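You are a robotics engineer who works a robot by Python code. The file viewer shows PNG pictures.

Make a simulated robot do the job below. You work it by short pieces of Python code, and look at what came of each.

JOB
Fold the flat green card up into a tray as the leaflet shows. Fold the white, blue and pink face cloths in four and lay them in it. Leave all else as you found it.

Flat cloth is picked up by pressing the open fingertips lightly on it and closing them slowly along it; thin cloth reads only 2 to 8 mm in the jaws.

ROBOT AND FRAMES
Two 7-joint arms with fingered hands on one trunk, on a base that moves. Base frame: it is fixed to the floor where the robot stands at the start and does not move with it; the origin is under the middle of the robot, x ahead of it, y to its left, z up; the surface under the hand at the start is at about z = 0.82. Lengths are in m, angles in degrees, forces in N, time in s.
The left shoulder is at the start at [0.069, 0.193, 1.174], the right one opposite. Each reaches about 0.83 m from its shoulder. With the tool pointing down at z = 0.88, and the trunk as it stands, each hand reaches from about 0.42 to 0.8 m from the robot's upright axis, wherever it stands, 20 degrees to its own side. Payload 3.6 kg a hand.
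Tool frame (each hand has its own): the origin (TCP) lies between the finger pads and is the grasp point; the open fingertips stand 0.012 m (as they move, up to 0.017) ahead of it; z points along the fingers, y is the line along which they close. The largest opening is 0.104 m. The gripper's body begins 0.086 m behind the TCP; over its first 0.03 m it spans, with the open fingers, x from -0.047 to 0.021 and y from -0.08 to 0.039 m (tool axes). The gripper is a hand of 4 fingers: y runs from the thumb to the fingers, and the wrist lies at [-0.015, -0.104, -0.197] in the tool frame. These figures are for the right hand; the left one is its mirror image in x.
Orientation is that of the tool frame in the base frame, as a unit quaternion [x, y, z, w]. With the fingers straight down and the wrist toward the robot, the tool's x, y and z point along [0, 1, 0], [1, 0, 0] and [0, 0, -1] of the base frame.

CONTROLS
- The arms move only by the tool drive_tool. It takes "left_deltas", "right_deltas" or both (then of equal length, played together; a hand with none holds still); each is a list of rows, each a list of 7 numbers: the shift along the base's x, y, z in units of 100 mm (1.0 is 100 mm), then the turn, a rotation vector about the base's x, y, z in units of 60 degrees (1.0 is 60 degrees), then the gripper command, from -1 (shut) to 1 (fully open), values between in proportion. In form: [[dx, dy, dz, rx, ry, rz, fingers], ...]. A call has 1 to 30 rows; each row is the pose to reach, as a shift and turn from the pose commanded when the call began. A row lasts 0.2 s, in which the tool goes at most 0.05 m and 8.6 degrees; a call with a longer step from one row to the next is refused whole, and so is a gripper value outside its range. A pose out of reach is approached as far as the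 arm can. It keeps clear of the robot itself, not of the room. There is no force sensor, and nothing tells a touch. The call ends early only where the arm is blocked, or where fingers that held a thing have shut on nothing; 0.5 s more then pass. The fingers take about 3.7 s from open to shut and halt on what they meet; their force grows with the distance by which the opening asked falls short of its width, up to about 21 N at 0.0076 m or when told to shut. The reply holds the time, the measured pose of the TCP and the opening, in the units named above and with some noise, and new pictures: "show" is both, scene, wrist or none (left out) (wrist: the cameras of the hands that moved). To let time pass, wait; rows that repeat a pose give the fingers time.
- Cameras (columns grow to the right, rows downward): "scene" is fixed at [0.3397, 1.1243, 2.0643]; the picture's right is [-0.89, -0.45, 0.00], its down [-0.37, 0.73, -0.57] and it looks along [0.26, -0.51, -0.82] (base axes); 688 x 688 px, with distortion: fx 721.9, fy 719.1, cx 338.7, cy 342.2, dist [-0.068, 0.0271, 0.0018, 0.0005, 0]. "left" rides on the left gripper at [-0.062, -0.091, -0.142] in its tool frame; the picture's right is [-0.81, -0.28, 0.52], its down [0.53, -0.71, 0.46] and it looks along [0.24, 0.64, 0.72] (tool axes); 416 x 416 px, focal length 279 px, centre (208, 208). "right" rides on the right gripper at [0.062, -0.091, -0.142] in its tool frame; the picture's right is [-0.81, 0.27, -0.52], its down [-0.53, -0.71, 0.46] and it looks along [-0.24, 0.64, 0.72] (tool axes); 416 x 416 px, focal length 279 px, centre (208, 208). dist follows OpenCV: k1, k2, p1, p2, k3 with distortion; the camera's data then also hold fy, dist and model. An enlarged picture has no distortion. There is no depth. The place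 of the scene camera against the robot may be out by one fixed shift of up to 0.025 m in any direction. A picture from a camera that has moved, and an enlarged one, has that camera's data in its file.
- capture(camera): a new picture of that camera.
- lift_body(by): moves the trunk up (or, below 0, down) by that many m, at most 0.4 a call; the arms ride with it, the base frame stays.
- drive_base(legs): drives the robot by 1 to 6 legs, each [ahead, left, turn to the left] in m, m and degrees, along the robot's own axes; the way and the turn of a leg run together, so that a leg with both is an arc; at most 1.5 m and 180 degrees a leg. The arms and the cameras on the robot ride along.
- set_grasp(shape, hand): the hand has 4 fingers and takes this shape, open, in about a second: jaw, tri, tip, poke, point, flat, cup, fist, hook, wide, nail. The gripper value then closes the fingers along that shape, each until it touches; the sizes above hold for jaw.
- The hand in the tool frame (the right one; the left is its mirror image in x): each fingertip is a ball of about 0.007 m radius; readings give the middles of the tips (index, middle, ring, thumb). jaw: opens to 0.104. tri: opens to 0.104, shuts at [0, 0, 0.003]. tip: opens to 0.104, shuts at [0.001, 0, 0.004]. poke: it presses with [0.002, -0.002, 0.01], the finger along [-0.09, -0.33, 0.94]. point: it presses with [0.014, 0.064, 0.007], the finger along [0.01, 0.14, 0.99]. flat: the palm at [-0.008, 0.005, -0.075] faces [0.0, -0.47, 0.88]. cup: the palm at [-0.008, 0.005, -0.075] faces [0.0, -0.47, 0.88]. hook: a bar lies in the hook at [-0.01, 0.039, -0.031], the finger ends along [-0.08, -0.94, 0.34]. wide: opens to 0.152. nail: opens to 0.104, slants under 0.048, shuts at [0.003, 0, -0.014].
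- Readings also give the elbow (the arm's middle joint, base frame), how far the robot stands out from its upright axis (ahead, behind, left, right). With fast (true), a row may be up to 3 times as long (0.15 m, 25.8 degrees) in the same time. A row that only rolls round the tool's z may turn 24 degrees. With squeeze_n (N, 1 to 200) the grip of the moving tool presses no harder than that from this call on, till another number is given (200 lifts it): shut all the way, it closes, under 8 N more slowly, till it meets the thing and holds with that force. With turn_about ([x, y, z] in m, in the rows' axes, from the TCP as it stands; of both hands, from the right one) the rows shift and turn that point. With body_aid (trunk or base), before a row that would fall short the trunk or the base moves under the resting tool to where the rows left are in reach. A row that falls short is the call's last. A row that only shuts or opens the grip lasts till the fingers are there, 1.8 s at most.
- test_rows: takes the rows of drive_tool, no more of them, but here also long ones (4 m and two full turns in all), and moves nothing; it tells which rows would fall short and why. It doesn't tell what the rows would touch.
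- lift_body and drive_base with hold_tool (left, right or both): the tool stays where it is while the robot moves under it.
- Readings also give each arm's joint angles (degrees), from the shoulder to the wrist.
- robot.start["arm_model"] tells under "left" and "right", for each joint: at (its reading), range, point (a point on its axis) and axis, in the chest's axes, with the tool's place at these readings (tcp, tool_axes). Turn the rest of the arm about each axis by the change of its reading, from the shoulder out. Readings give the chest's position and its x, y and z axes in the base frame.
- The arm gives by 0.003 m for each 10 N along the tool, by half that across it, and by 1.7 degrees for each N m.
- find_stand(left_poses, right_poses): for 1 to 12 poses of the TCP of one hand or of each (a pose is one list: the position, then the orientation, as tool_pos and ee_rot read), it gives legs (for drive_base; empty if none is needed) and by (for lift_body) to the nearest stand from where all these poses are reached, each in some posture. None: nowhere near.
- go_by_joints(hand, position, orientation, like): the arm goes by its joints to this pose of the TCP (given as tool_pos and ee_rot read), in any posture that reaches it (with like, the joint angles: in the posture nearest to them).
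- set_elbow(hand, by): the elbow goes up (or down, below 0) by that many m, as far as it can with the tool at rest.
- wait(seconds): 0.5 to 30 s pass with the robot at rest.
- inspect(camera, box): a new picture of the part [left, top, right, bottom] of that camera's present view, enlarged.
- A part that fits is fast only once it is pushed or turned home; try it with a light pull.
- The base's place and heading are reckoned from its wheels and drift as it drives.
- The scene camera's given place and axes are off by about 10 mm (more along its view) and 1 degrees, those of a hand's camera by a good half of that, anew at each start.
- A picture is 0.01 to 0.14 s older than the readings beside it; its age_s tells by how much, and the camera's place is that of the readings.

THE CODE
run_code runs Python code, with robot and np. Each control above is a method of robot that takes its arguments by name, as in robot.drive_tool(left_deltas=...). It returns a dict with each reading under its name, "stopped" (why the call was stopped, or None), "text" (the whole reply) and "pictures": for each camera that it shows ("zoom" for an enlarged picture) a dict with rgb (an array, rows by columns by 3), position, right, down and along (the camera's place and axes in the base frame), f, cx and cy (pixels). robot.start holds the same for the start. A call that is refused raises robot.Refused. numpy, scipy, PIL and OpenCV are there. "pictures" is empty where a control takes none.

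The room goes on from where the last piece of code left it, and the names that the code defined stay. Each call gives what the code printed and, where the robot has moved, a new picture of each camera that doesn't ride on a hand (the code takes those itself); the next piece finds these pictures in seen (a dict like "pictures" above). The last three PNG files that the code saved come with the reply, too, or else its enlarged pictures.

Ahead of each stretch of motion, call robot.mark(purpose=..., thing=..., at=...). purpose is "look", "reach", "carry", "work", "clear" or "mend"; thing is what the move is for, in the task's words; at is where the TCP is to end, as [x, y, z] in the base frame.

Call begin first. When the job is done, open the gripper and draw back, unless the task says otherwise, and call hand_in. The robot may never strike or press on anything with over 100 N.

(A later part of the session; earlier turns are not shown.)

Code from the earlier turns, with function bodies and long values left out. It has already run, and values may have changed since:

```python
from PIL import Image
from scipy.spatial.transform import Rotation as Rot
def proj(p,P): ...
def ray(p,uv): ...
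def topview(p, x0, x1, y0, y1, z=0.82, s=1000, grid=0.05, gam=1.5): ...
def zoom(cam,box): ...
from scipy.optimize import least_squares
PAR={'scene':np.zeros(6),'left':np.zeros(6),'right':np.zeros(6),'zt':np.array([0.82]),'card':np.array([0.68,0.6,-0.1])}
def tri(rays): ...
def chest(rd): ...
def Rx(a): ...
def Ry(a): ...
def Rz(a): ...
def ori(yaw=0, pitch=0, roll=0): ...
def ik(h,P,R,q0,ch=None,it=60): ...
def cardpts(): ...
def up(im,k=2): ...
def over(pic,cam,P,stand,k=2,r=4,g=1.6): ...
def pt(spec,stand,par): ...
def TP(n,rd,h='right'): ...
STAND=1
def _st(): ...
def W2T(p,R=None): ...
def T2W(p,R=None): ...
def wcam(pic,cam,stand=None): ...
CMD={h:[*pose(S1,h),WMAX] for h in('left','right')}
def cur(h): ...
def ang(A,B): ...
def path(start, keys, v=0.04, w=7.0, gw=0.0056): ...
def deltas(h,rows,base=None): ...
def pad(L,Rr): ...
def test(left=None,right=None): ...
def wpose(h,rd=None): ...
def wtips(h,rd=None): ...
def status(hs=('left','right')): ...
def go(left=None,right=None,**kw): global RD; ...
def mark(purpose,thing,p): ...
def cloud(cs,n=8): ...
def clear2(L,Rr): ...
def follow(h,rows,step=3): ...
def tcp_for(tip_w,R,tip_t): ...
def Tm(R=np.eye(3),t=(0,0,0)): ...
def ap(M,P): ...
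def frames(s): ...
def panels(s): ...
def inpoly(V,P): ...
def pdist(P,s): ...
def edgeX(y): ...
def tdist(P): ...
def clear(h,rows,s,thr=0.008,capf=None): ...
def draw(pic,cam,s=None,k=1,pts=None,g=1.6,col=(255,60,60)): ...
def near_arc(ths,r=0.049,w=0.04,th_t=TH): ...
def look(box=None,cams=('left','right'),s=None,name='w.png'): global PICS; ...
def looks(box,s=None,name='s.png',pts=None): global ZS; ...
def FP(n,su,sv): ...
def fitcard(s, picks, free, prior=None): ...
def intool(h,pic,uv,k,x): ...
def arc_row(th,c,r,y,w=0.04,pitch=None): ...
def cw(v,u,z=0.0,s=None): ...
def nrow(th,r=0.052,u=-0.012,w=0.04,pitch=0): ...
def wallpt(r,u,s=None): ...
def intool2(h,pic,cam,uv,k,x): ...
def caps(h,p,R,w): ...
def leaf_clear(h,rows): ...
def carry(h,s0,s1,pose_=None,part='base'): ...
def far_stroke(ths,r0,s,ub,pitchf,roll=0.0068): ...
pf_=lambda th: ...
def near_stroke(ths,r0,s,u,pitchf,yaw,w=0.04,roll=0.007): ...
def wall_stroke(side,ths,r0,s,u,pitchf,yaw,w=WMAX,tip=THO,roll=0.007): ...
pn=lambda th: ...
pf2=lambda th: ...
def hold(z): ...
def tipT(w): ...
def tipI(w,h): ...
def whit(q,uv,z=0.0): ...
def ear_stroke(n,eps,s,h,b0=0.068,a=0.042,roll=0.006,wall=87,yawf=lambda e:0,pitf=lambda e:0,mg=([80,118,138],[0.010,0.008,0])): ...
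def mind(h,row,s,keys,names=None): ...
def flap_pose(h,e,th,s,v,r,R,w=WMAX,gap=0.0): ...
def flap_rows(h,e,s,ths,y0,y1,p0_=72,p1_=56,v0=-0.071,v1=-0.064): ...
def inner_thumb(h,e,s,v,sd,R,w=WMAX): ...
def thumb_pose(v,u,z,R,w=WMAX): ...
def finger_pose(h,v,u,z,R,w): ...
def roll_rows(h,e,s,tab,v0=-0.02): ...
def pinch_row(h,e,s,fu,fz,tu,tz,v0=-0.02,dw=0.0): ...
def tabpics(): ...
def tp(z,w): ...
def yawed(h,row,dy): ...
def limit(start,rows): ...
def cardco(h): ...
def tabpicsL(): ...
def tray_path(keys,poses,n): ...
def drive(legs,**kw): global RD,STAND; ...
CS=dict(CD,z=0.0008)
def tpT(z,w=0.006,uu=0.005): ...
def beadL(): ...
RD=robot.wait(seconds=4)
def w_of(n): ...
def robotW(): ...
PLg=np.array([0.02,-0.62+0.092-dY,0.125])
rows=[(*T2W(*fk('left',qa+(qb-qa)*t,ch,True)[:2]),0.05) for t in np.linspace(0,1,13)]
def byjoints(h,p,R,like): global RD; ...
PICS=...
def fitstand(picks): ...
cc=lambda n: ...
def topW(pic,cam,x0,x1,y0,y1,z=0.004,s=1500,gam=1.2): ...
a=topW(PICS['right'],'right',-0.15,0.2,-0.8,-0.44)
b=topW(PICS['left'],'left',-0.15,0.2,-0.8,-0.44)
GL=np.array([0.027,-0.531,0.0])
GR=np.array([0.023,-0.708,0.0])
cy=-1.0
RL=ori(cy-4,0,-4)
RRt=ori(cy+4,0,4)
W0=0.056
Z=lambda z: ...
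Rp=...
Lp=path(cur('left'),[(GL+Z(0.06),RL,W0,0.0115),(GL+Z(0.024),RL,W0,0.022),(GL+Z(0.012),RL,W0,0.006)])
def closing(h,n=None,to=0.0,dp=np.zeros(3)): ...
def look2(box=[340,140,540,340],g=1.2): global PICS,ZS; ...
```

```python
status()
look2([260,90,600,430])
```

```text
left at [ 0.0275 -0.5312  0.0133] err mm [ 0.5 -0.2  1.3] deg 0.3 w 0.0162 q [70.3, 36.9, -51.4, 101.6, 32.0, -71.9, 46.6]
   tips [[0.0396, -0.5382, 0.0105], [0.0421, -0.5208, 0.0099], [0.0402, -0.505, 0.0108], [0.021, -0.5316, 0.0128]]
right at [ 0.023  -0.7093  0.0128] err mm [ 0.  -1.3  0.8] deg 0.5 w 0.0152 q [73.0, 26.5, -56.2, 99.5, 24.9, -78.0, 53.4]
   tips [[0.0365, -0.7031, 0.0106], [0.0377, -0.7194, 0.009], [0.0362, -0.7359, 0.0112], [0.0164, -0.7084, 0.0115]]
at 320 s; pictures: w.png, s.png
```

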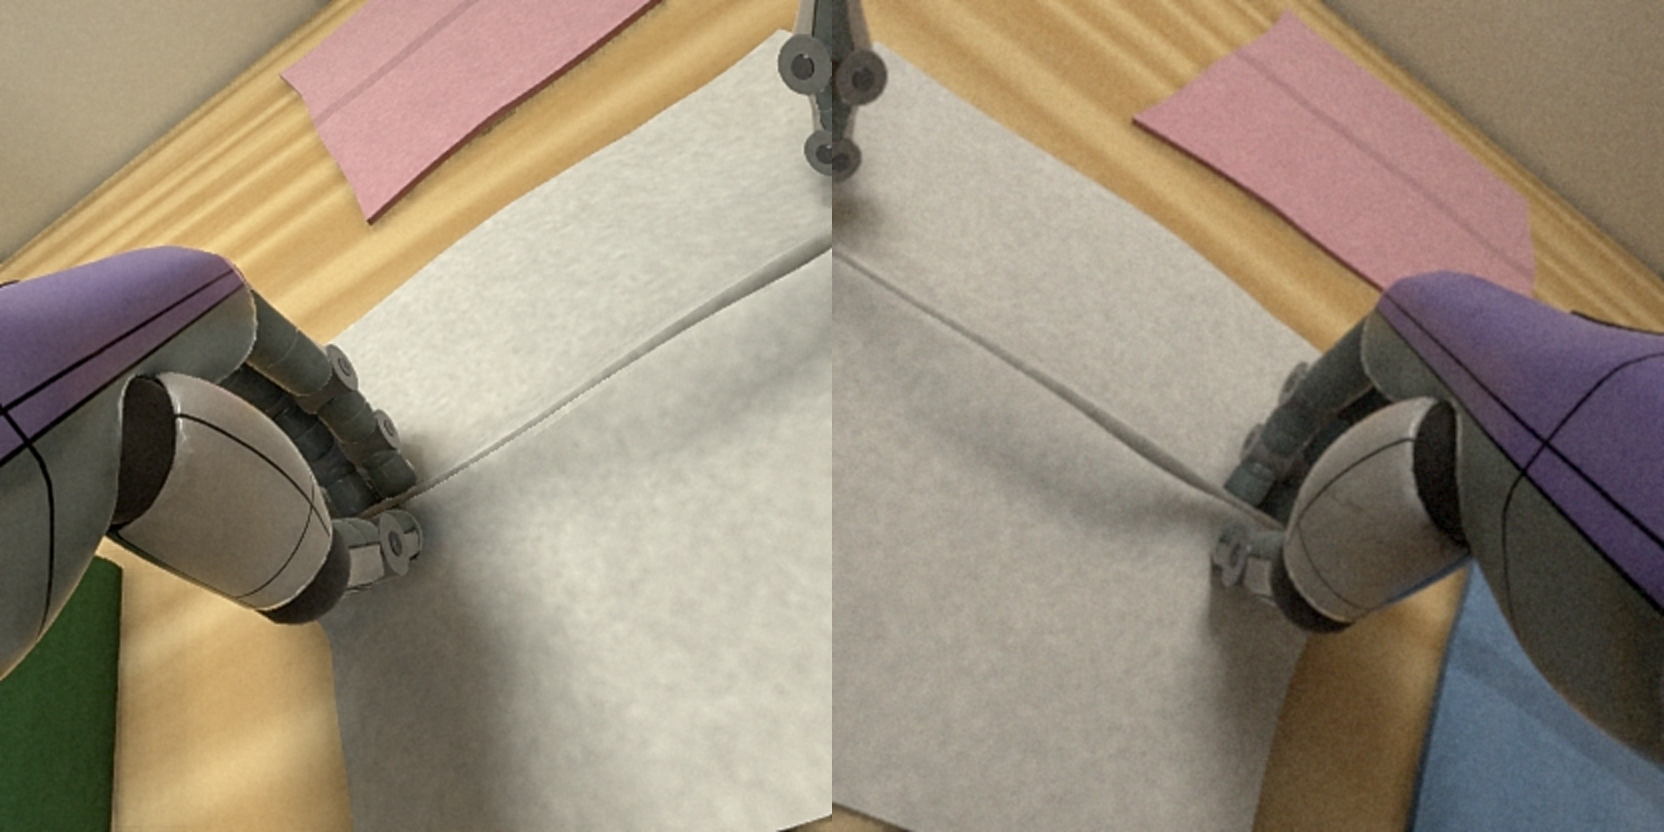

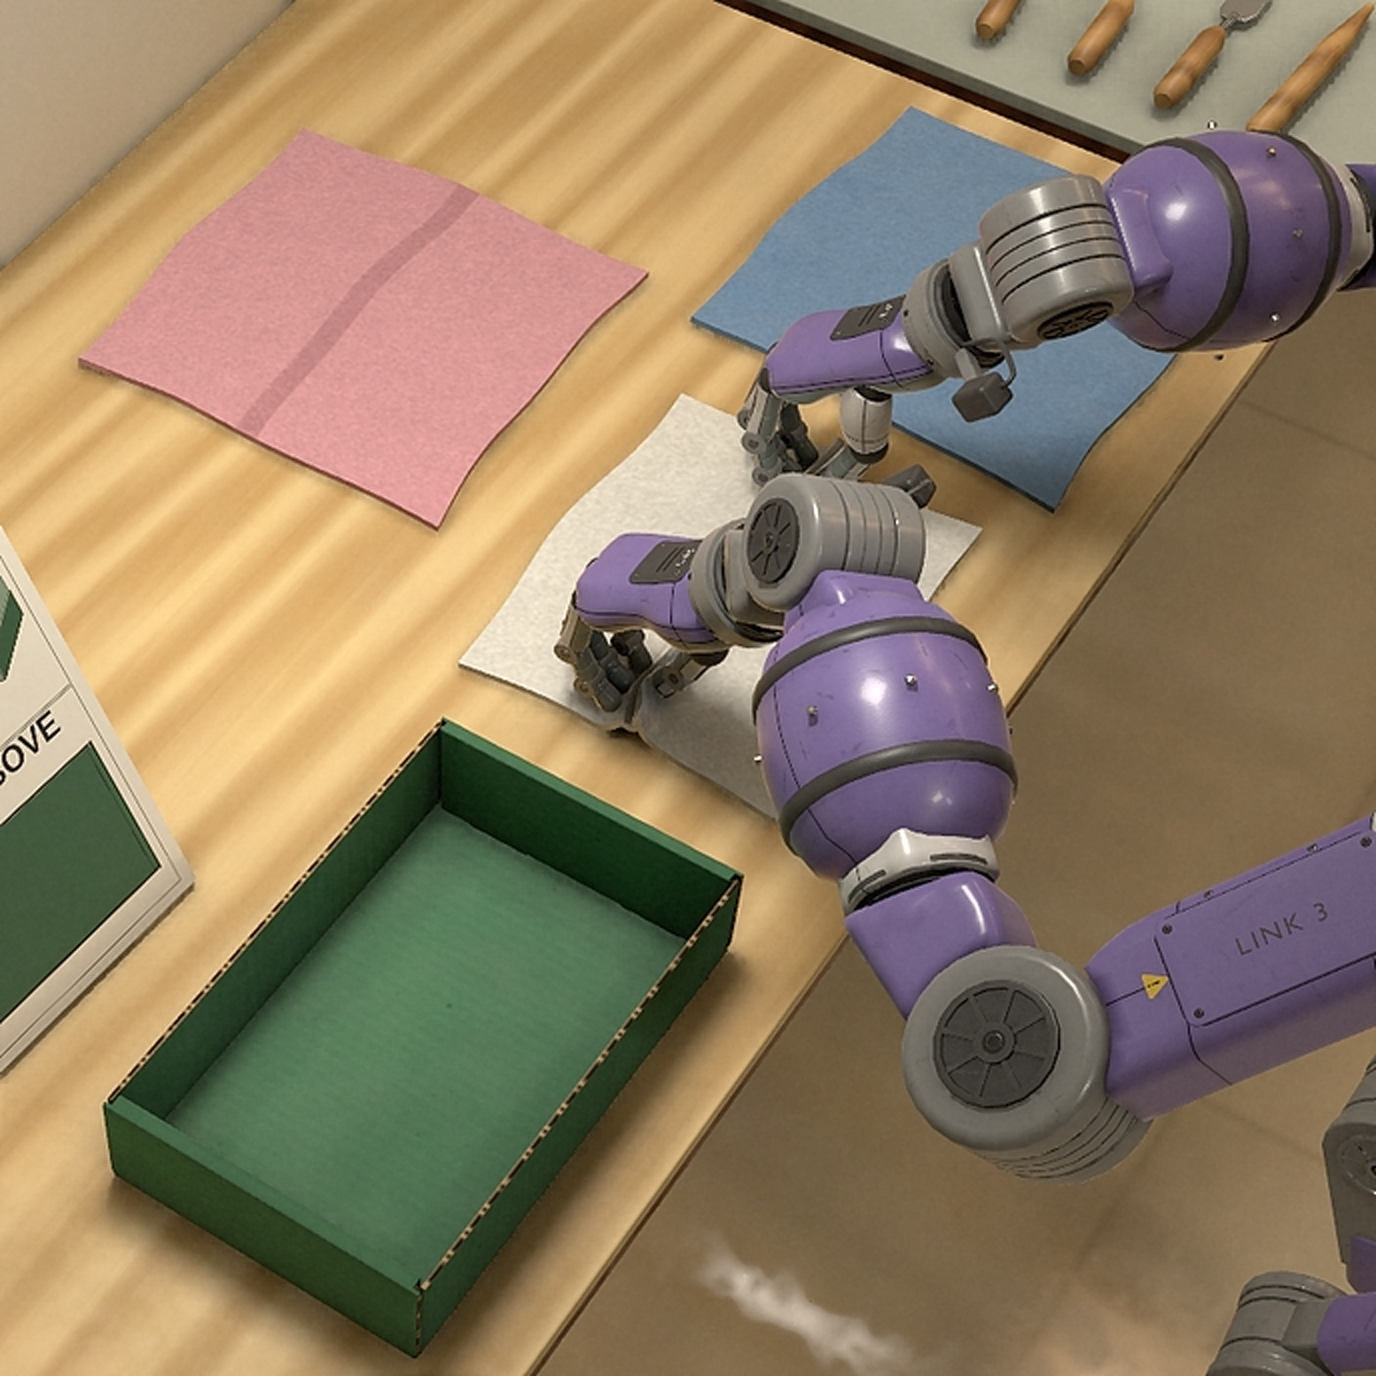

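```python
pL,_,_=cur('left'); pR,_,_=cur('right')
mark('work','white face cloth',pL+Z(0.14))
L=path(cur('left'),[(pL+Z(0.05),RL,0.0,0.012)]); Rr=path(cur('right'),[(pR+Z(0.05),RRt,0.0,0.012)])
go(L,Rr); status(); look2([300,150,560,410])
```

```text
left at [ 0.0265 -0.5309  0.0624] err mm [-0.5  0.1  0.4] deg 0.3 w 0.0158 q [75.2, 38.1, -50.3, 105.6, 36.5, -78.2, 47.1]
   tips [[0.0386, -0.5379, 0.0596], [0.0411, -0.5205, 0.059], [0.0392, -0.5047, 0.0599], [0.02, -0.5313, 0.0619]]
right at [ 0.0225 -0.7094  0.0617] err mm [-0.5 -1.4 -0.3] deg 0.5 w 0.0119 q [76.9, 26.4, -53.5, 103.3, 28.7, -85.0, 52.6]
   tips [[0.0361, -0.703, 0.0582], [0.0359, -0.7189, 0.0577], [0.0328, -0.7367, 0.0594], [0.0158, -0.7085, 0.0604]]
at 321 s; pictures: scene, w.png, s.png
```

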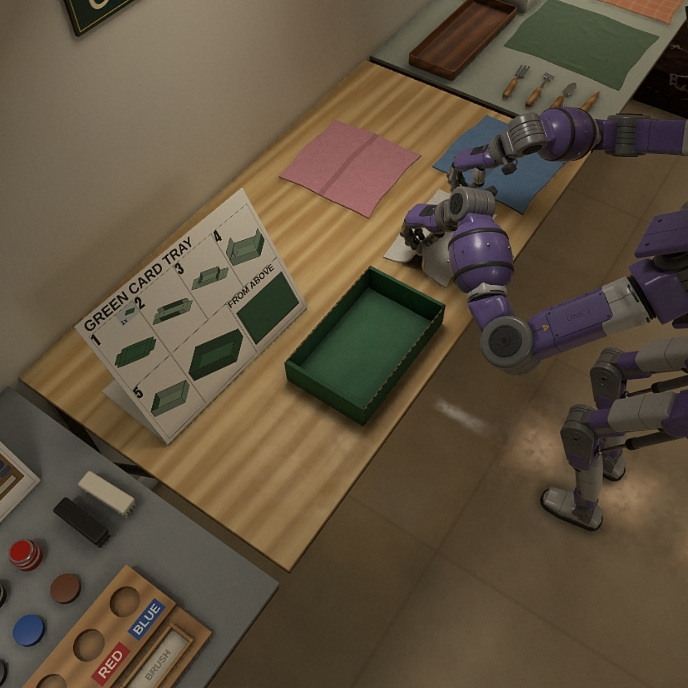

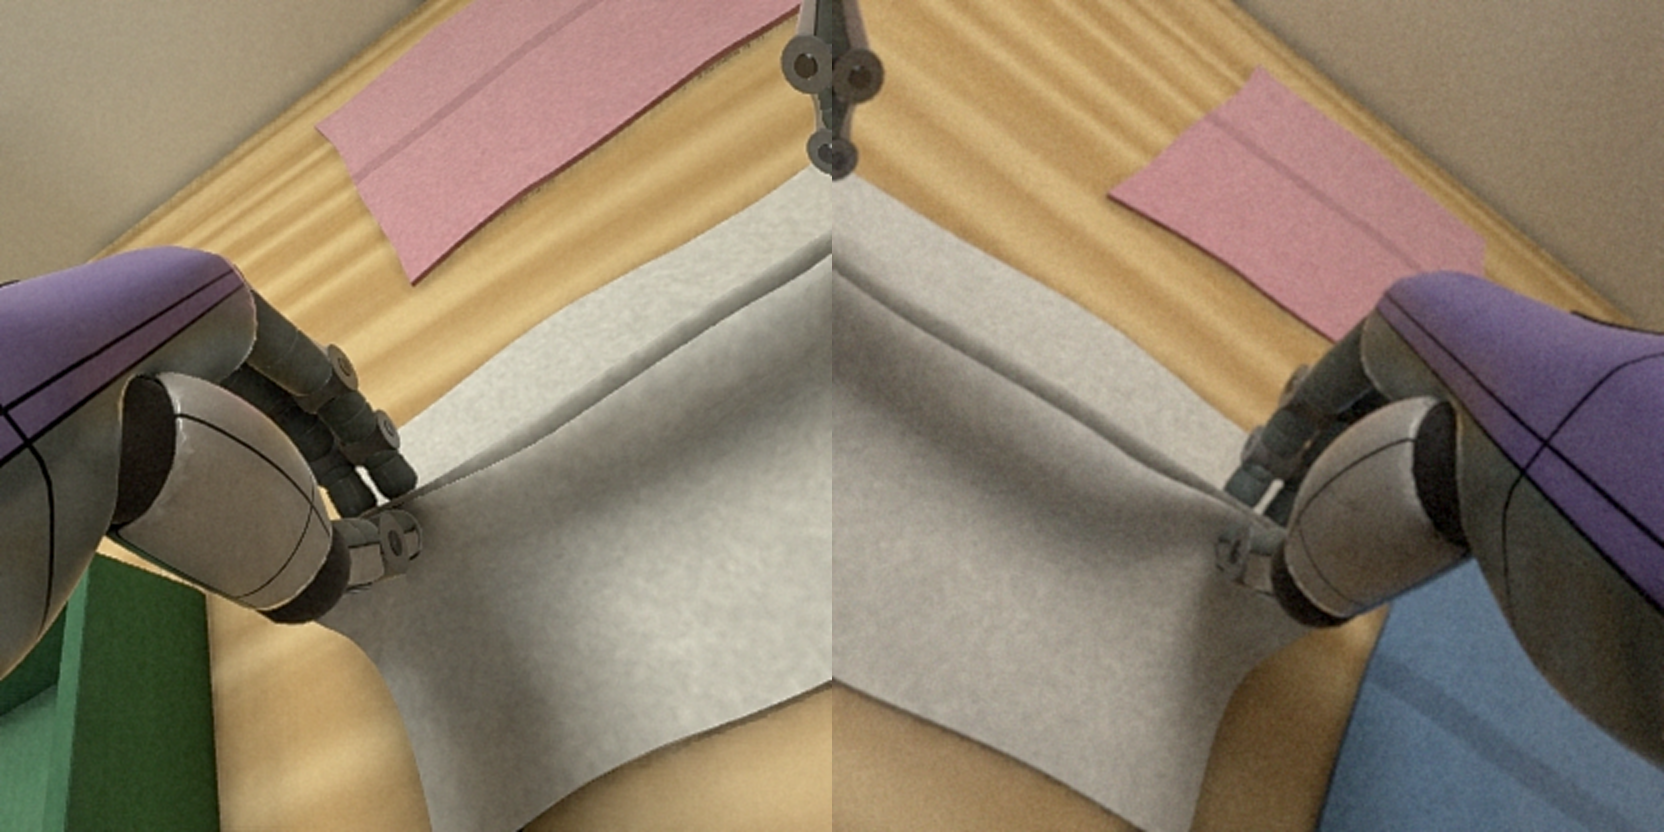

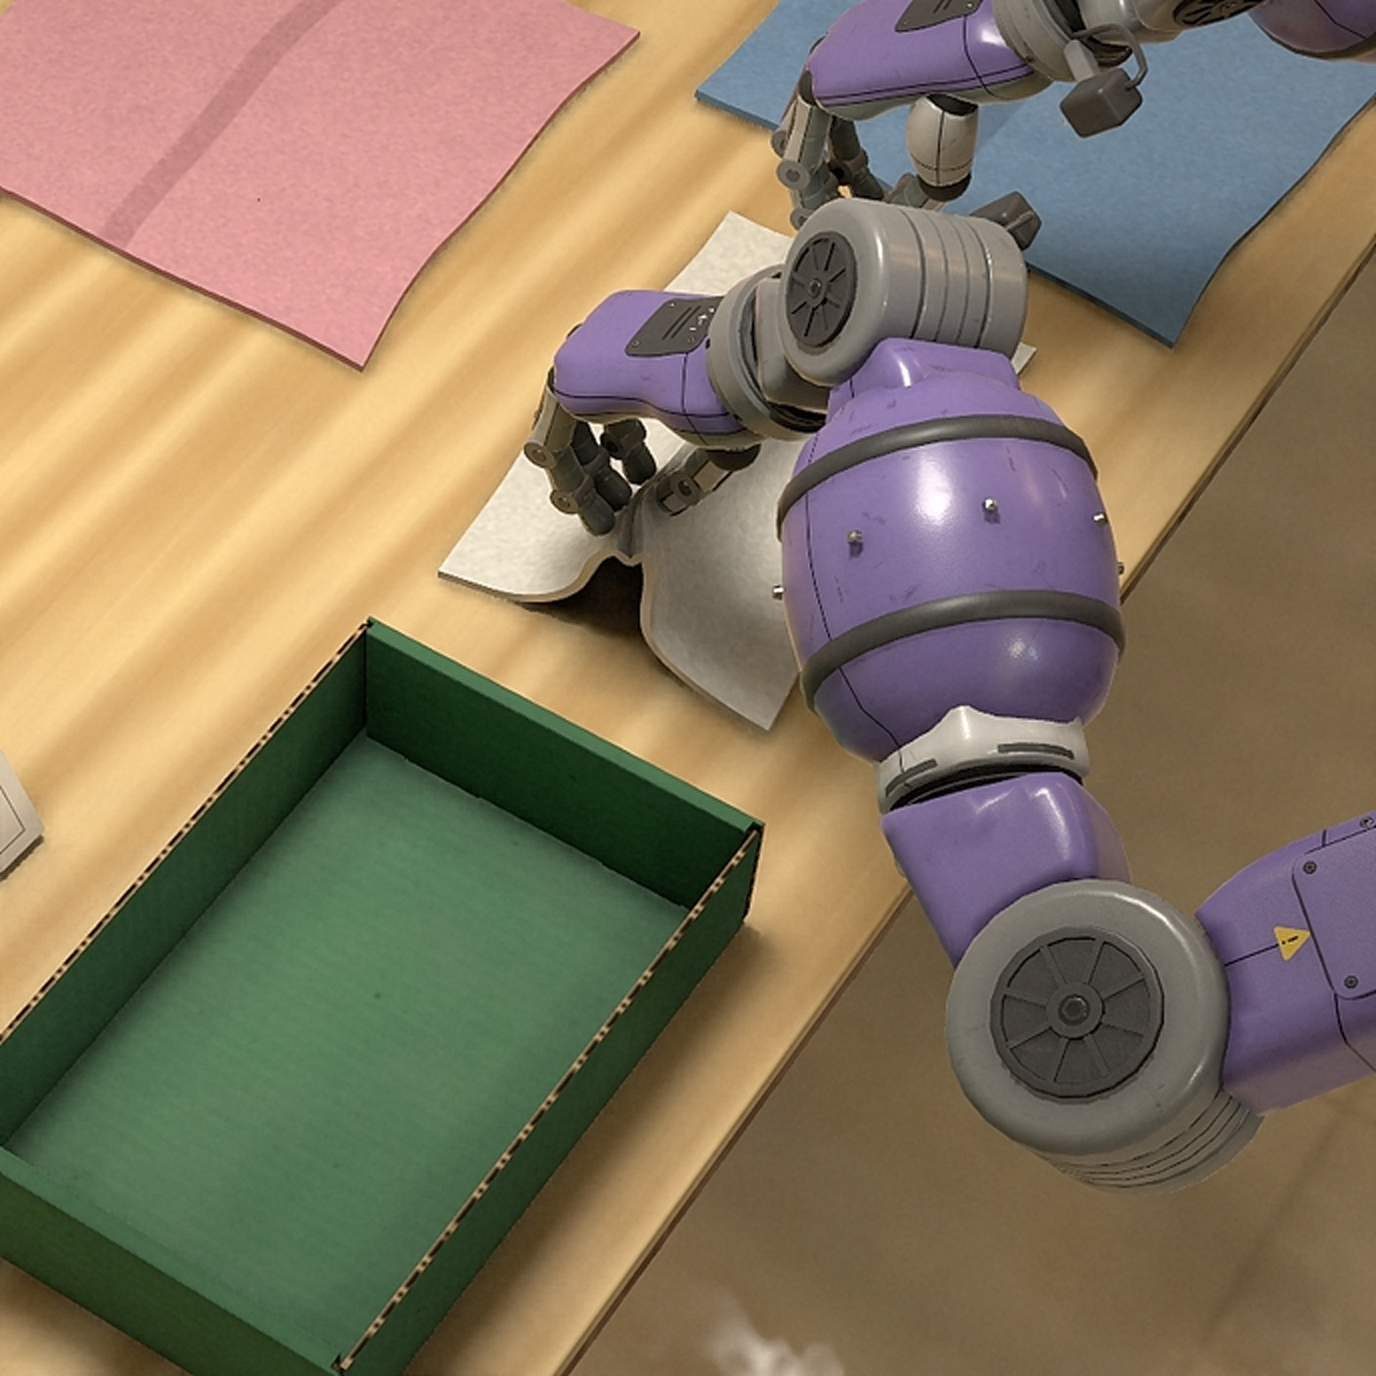

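```python
def RLp(pit,yaw=0): return ori(-5+yaw,pit,-4)
def RRp(pit,yaw=0): return ori(3+yaw,pit,4)
mark('work','white face cloth',np.array([0.085,-0.531,0.15]))
L=path(cur('left'),[(np.array([0.035,-0.531,0.115]),RLp(5),0.0,0.02),(np.array([0.085,-0.531,0.15]),RLp(15),0.0,0.02)])
Rr=path(cur('right'),[(np.array([0.031,-0.708,0.115]),RRp(5),0.0,0.02),(np.array([0.081,-0.708,0.15]),RRp(15),0.0,0.02)])
clear2(L,Rr); test(L,Rr)
go(L,Rr); status(); look2([300,130,560,390])
```

```text
hand-hand clearance (0.05, 0, 'cam', 'cam')
test 6 rows: every row is in reach
left fingertips at the last pose, as now bent (base frame): [[0.748, 0.082, 0.973], [0.753, 0.098, 0.972], [0.752, 0.114, 0.973], [0.731, 0.09, 0.971]]
right fingertips at the last pose, as now bent (base frame): [[0.728, -0.082, 0.971], [0.727, -0.098, 0.971], [0.722, -0.115, 0.972], [0.707, -0.086, 0.969]]
left at [ 0.0856 -0.531   0.1505] err mm [ 0.6 -0.   0.5] deg 0.4 w 0.0145 q [80.6, 36.7, -46.5, 104.8, 31.0, -73.3, 45.3]
   tips [[0.098, -0.5381, 0.1511], [0.1021, -0.5205, 0.1492], [0.0982, -0.5052, 0.151], [0.0803, -0.5317, 0.1494]]
right at [ 0.0816 -0.7091  0.1498] err mm [ 0.6 -1.1 -0.2] deg 0.8 w 0.0116 q [83.4, 25.7, -51.6, 102.7, 22.5, -80.1, 51.3]
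   tips [[0.0966, -0.7018, 0.1505], [0.0958, -0.7186, 0.1493], [0.0924, -0.7364, 0.15], [0.0763, -0.7083, 0.1472]]
at 324 s; pictures: scene, w.png, s.png
```

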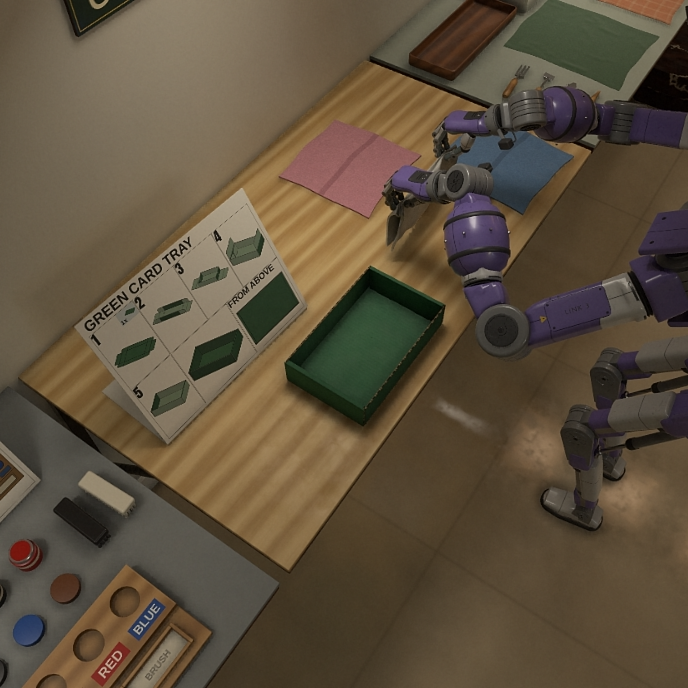

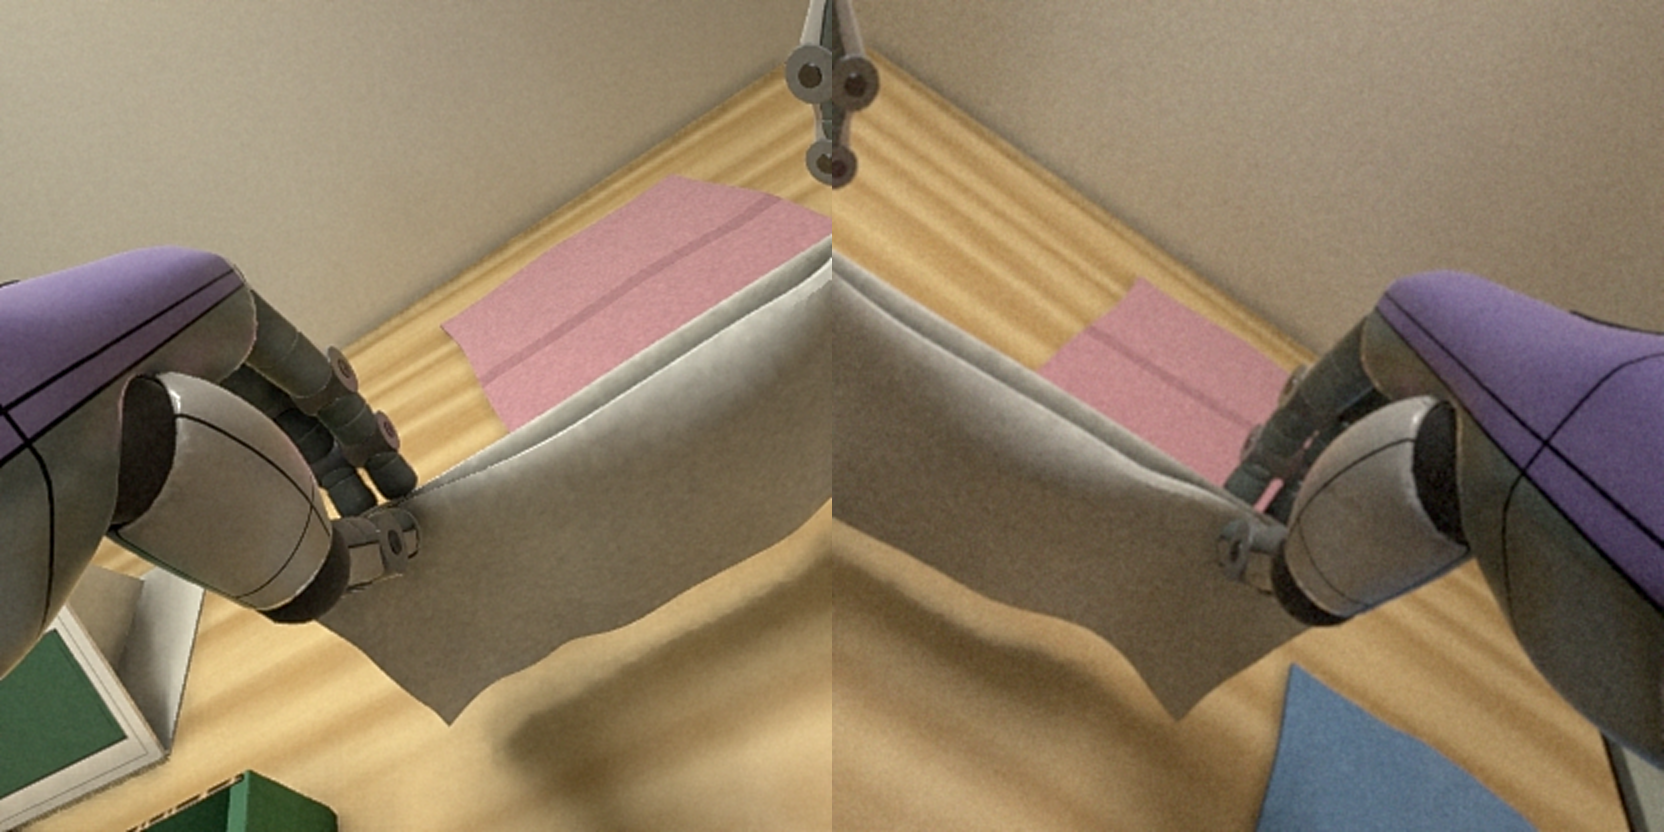

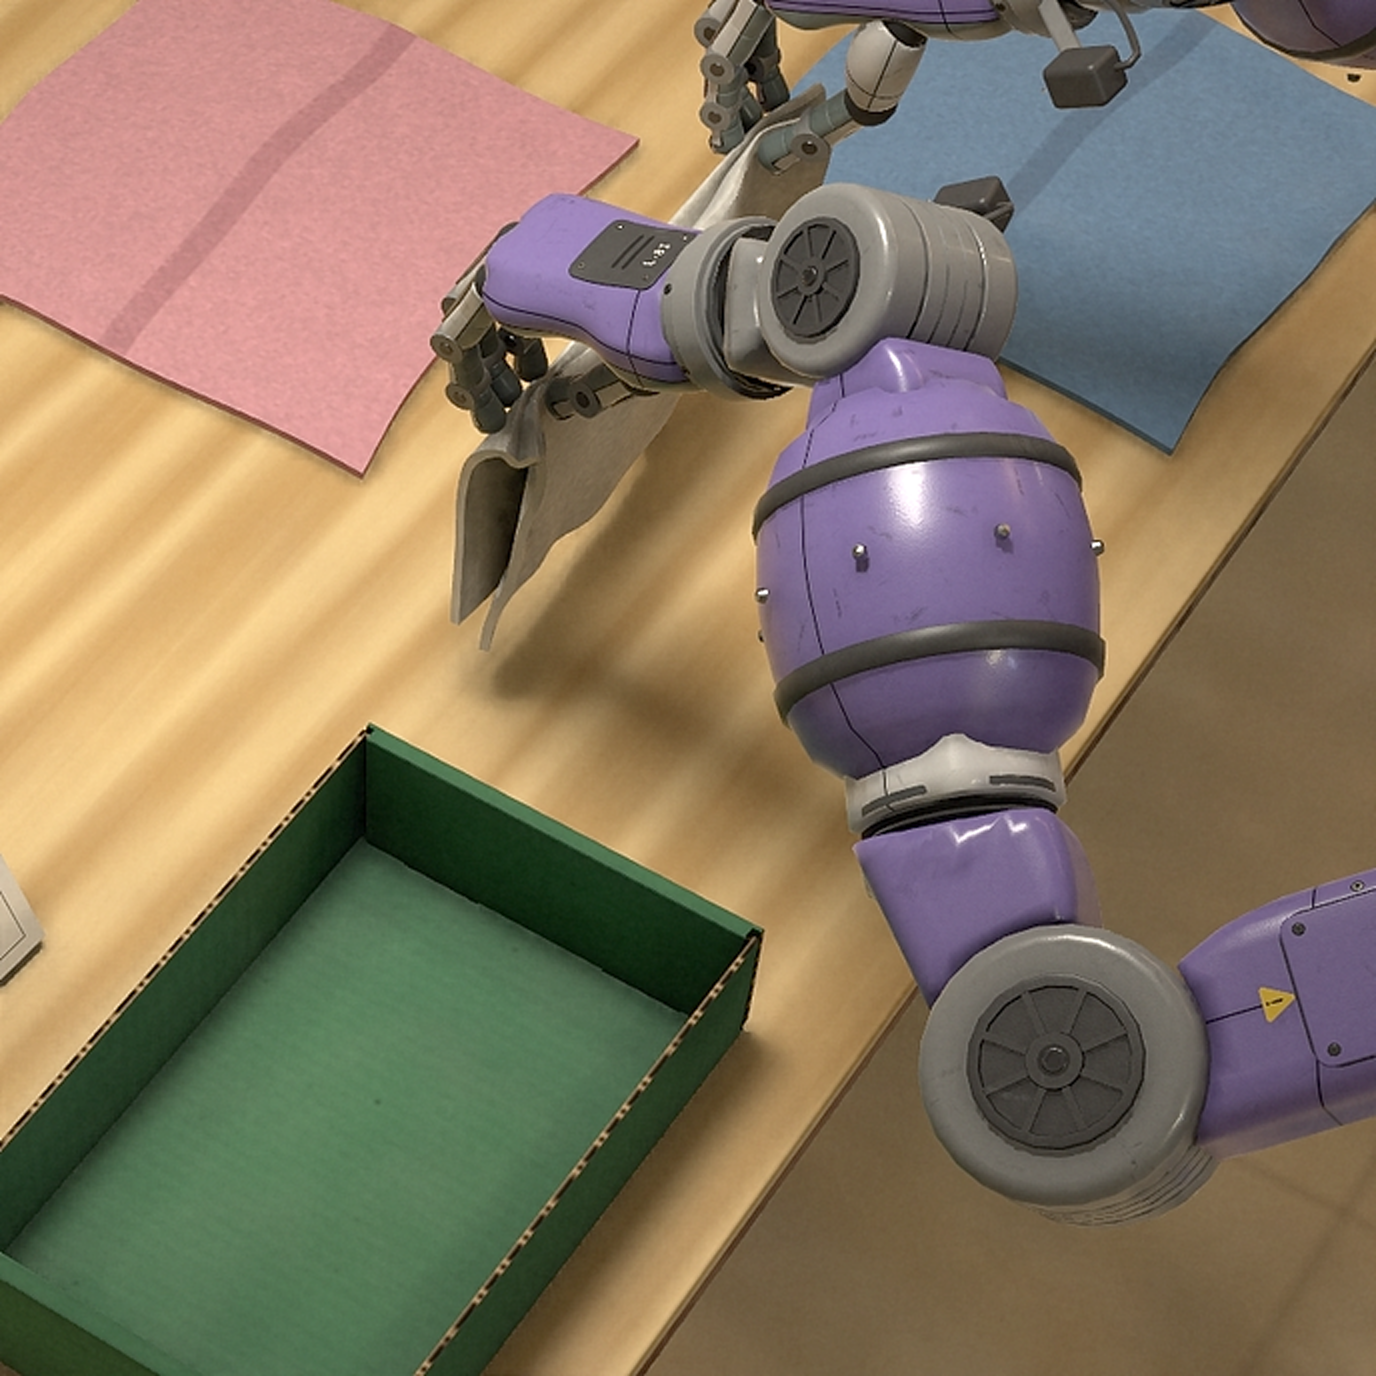

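```python
z1=zoom('scene',[370,180,440,250]); Image.fromarray(draw(z1,'scene',None,1.3,g=1.5)).save('a.png')
z2=zoom('left',[170,110,416,356]); z3=zoom('right',[0,110,246,356])
Image.fromarray(np.hstack([draw(z2,'left',None,2,g=1.3),draw(z3,'right',None,2,g=1.3)])).save('b.png')
print(z1['rgb'].shape,z2['rgb'].shape)
```

```text
(688, 688, 3) (416, 416, 3)
at 324 s; pictures: a.png, b.png
```

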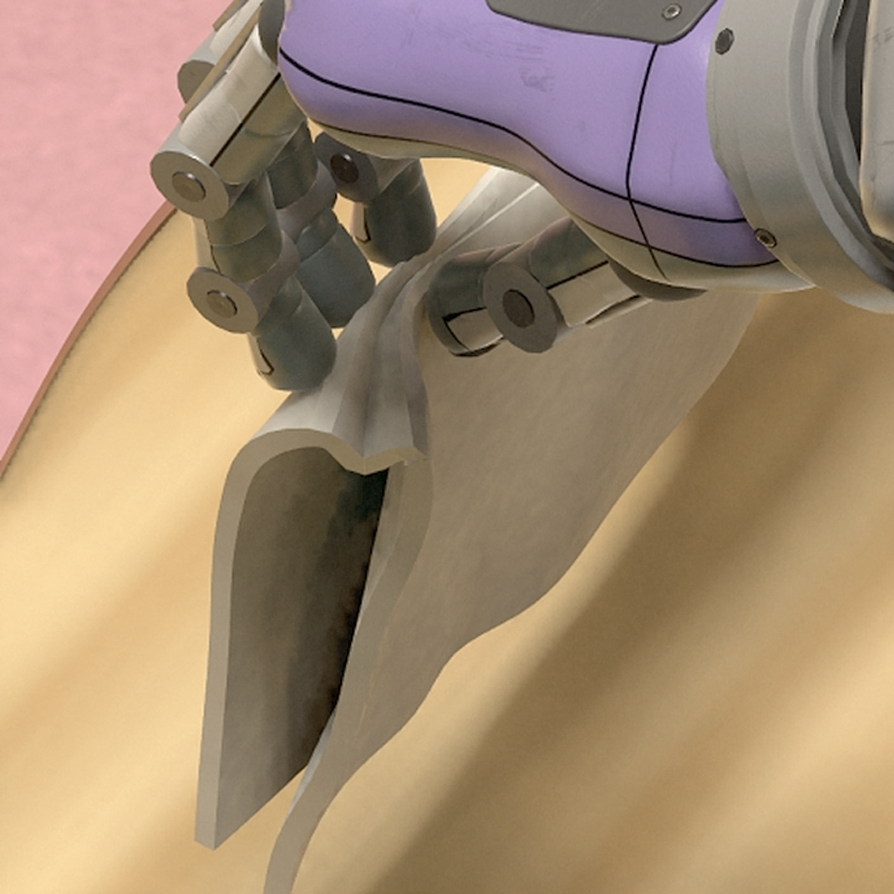

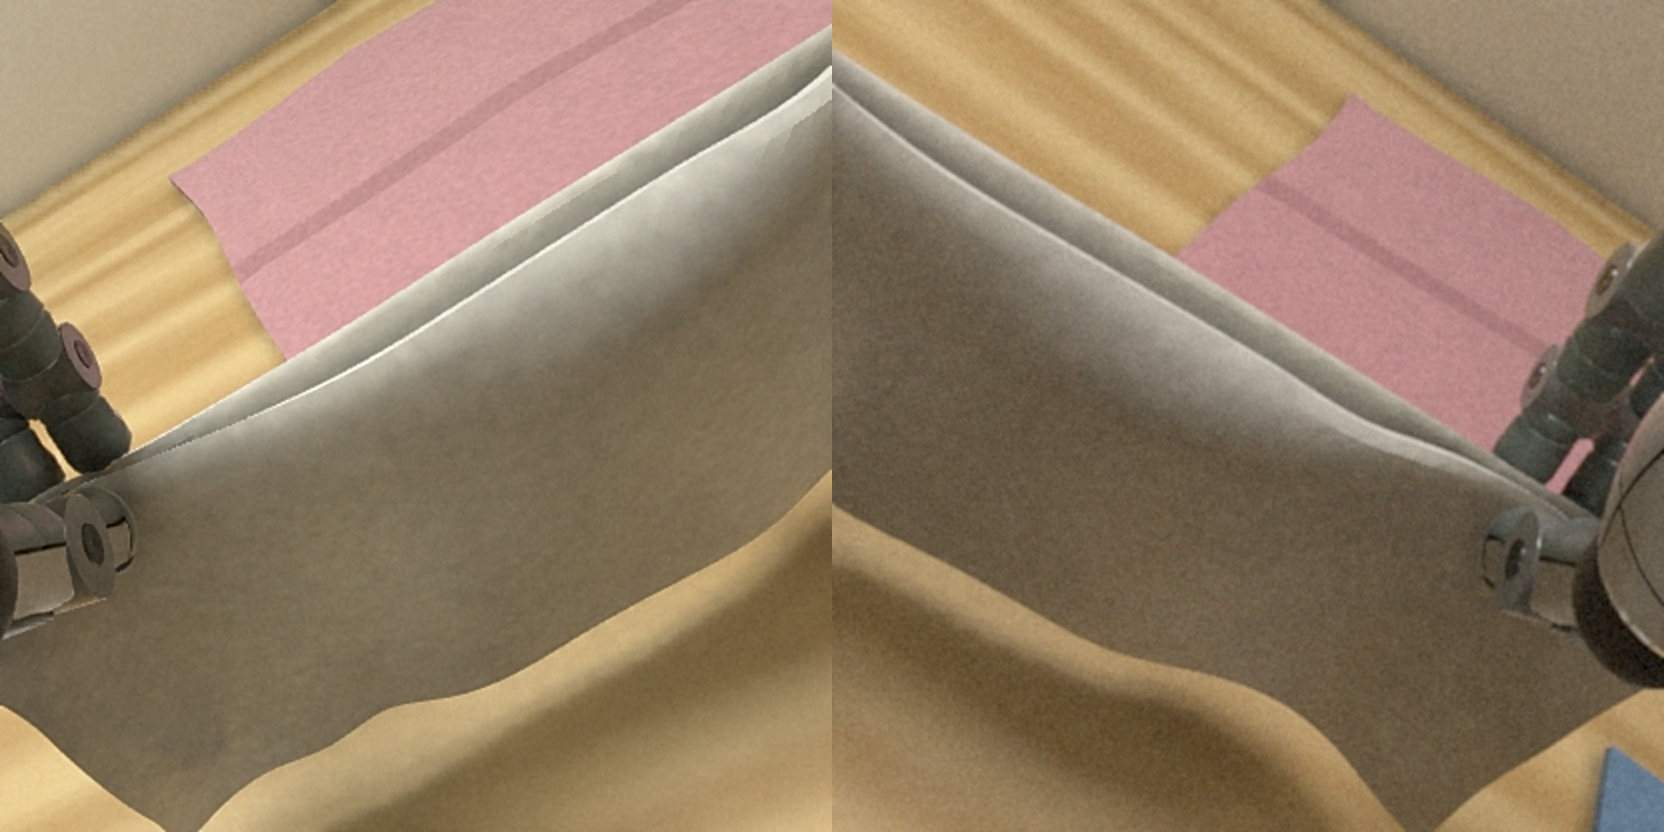

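```python
qs=wcam(ZS,'scene'); ql=wcam(PICS['left'],'left'); qr=wcam(PICS['right'],'right')
def R2(q,uv,k=2): return (q['position'],ray(q,(np.array(uv,float)+.5)/k-.5))
print('near BL',tri([R2(qs,(486,650)),R2(ql,(450,723))]))
for uv in[(460,622),(486,650),(475,460),(520,466),(541,458)]:
    o,d=R2(qs,uv); t=(-0.495-o[1])/d[1]; print(uv,np.round(o+d*t,3))
for pit in(0,15,25,35,45):
  for w in(0.012,0.04):
    A,ra,na=cloud(caps('left',np.array([0,0,0.0]),RLp(pit),w)); zz=A[:,2]-ra; 
    d={}
    for n,z_ in zip(na,zz): d[n]=min(d.get(n,9),z_)
    print(pit,w,{k:round(float(v),3) for k,v in d.items() if v<0.06})
```

```text
near BL (array([ 0.08378527, -0.48979828,  0.03509826]), [0.0002, 0.0002])
(460, 622) [ 0.1   -0.495  0.038]
(486, 650) [ 0.086 -0.495  0.028]
(475, 460) [ 0.098 -0.495  0.137]
(520, 466) [ 0.077 -0.495  0.144]
(541, 458) [ 0.068 -0.495  0.154]
0 0.012 {np.str_('index0'): 0.026, np.str_('index1'): 0.003, np.str_('index2'): -0.011, np.str_('mid0'): 0.029, np.str_('mid1'): 0.001, np.str_('mid2'): -0.012, np.str_('ring0'): 0.026, np.str_('ring1'): 0.003, np.str_('ring2'): -0.009, np.str_('th0'): 0.034, np.str_('th1'): 0.01, np.str_('th2'): -0.01}
0 0.04 {np.str_('index0'): 0.028, np.str_('index1'): 0.003, np.str_('index2'): -0.011, np.str_('mid0'): 0.031, np.str_('mid1'): 0.001, np.str_('mid2'): -0.012, np.str_('ring0'): 0.027, np.str_('ring1'): 0.004, np.str_('ring2'): -0.009, np.str_('th0'): 0.036, np.str_('th1'): 0.012, np.str_('th2'): -0.01}
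15 0.012 {np.str_('index0'): 0.034, np.str_('index1'): 0.008, np.str_('index2'): -0.007, np.str_('mid0'): 0.039, np.str_('mid1'): 0.008, np.str_('mid2'): -0.009, np.str_('ring0'): 0.034, np.str_('ring1'): 0.008, np.str_('ring2'): -0.006, np.str_('th0'): 0.023, np.str_('th1'): 0.002, np.str_('th2'): -0.014}
15 0.04 {np.str_('index0'): 0.038, np.str_('index1'): 0.013, np.str_('index2'): -0.004, np.str_('mid0'): 0.044, np.str_('mid1'): 0.011, np.str_('mid2'): -0.005, np.str_('ring0'): 0.038, np.str_('ring1'): 0.013, np.str_('ring2'): -0.002, np.str_('th0'): 0.023, np.str_('th1'): 0.001, np.str_('th2'): -0.018}
25 0.012 {np.str_('index0'): 0.038, np.str_('index1'): 0.011, np.str_('index2'): -0.005, np.str_('mid0'): 0.044, np.str_('mid1'): 0.011, np.str_('mid2'): -0.006, np.str_('ring0'): 0.038, np.str_('ring1'): 0.012, np.str_('ring2'): -0.004, np.str_('th0'): 0.014, np.str_('th1'): -0.004, np.str_('th2'): -0.016}
25 0.04 {np.str_('index0'): 0.043, np.str_('index1'): 0.018, np.str_('index2'): 0.001, np.str_('mid0'): 0.05, np.str_('mid1'): 0.017, np.str_('mid2'): -0.0, np.str_('ring0'): 0.043, np.str_('ring1'): 0.019, np.str_('ring2'): 0.002, np.str_('th0'): 0.013, np.str_('th1'): -0.006, np.str_('th2'): -0.022}
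35 0.012 {np.str_('index0'): 0.04, np.str_('index1'): 0.014, np.str_('index2'): -0.003, np.str_('mid0'): 0.048, np.str_('mid1'): 0.014, np.str_('mid2'): -0.004, np.str_('ring0'): 0.041, np.str_('ring1'): 0.014, np.str_('ring2'): -0.001, np.str_('th0'): 0.004, np.str_('th1'): -0.01, np.str_('th2'): -0.018, np.str_('palm1'): 0.06, np.str_('palm2'): 0.058, np.str_('wrist'): 0.04, np.str_('cam'): 0.055}
35 0.04 {np.str_('index0'): 0.046, np.str_('index1'): 0.022, np.str_('index2'): 0.005, np.str_('mid0'): 0.055, np.str_('mid1'): 0.022, np.str_('mid2'): 0.004, np.str_('ring0'): 0.047, np.str_('ring1'): 0.023, np.str_('ring2'): 0.007, np.str_('th0'): 0.002, np.str_('th1'): -0.014, np.str_('th2'): -0.026, np.str_('palm1'): 0.06, np.str_('palm2'): 0.058, np.str_('wrist'): 0.04, np.str_('cam'): 0.055}
45 0.012 {np.str_('index0'): 0.041, np.str_('index1'): 0.016, np.str_('index2'): -0.0, np.str_('mid0'): 0.05, np.str_('mid1'): 0.017, np.str_('mid2'): -0.001, np.str_('ring0'): 0.042, np.str_('ring1'): 0.016, np.str_('ring2'): 0.001, np.str_('th0'): -0.006, np.str_('th1'): -0.015, np.str_('th2'): -0.019, np.str_('palm1'): 0.038, np.str_('palm2'): 0.036, np.str_('wrist'): 0.014, np.str_('cam'): 0.024}
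45 0.04 {np.str_('index0'): 0.048, np.str_('index1'): 0.026, np.str_('index2'): 0.009, np.str_('mid0'): 0.058, np.str_('mid1'): 0.027, np.str_('mid2'): 0.009, np.str_('ring0'): 0.049, np.str_('ring1'): 0.027, np.str_('ring2'): 0.011, np.str_('th0'): -0.01, np.str_('th1'): -0.022, np.str_('th2'): -0.029, np.str_('palm1'): 0.038, np.str_('palm2'): 0.036, np.str_('wrist'): 0.014, np.str_('cam'): 0.024}
at 324 s; pictures: none, as the robot has not moved
```

```python
keys=[(0.075,0.114,19),(0.042,0.095,23),(0.002,0.06,27),(-0.028,0.029,30),(-0.045,0.021,30)]
mark('work','white face cloth',np.array([-0.045,-0.531,0.021]))
L=path(cur('left'),[(np.array([x,-0.531,z]),RLp(p),0.0,0.018) for x,z,p in keys])
Rr=path(cur('right'),[(np.array([x-0.004,-0.708,z]),RRp(p),0.0,0.018) for x,z,p in keys])
clear2(L,Rr); test(L,Rr)
go(L,Rr); status(); look2([340,150,560,370])
```

```text
hand-hand clearance (0.055, 0, 'cam', 'cam')
test 11 rows: every row is in reach
left fingertips at the last pose, as now bent (base frame): [[0.618, 0.095, 0.847], [0.623, 0.111, 0.846], [0.622, 0.128, 0.846], [0.603, 0.104, 0.841]]
right fingertips at the last pose, as now bent (base frame): [[0.599, -0.068, 0.847], [0.597, -0.085, 0.846], [0.592, -0.102, 0.845], [0.58, -0.072, 0.839]]
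left at [-0.0452 -0.5308  0.0217] err mm [-0.2  0.2  0.7] deg 0.6 w 0.0142 q [41.8, 47.3, -48.5, 126.6, -16.5, -56.3, 70.2]
   tips [[-0.0326, -0.538, 0.0269], [-0.029, -0.5202, 0.0244], [-0.0332, -0.5048, 0.0248], [-0.0501, -0.5315, 0.0193]]
right at [-0.0492 -0.7092  0.0202] err mm [-0.2 -1.2 -0.8] deg 0.5 w 0.0112 q [51.8, 36.2, -62.9, 123.7, -23.1, -69.4, 73.1]
   tips [[-0.0349, -0.702, 0.0249], [-0.0353, -0.7194, 0.0221], [-0.0388, -0.7366, 0.0227], [-0.0521, -0.7085, 0.0168]]
at 327 s; pictures: scene, w.png, s.png
```

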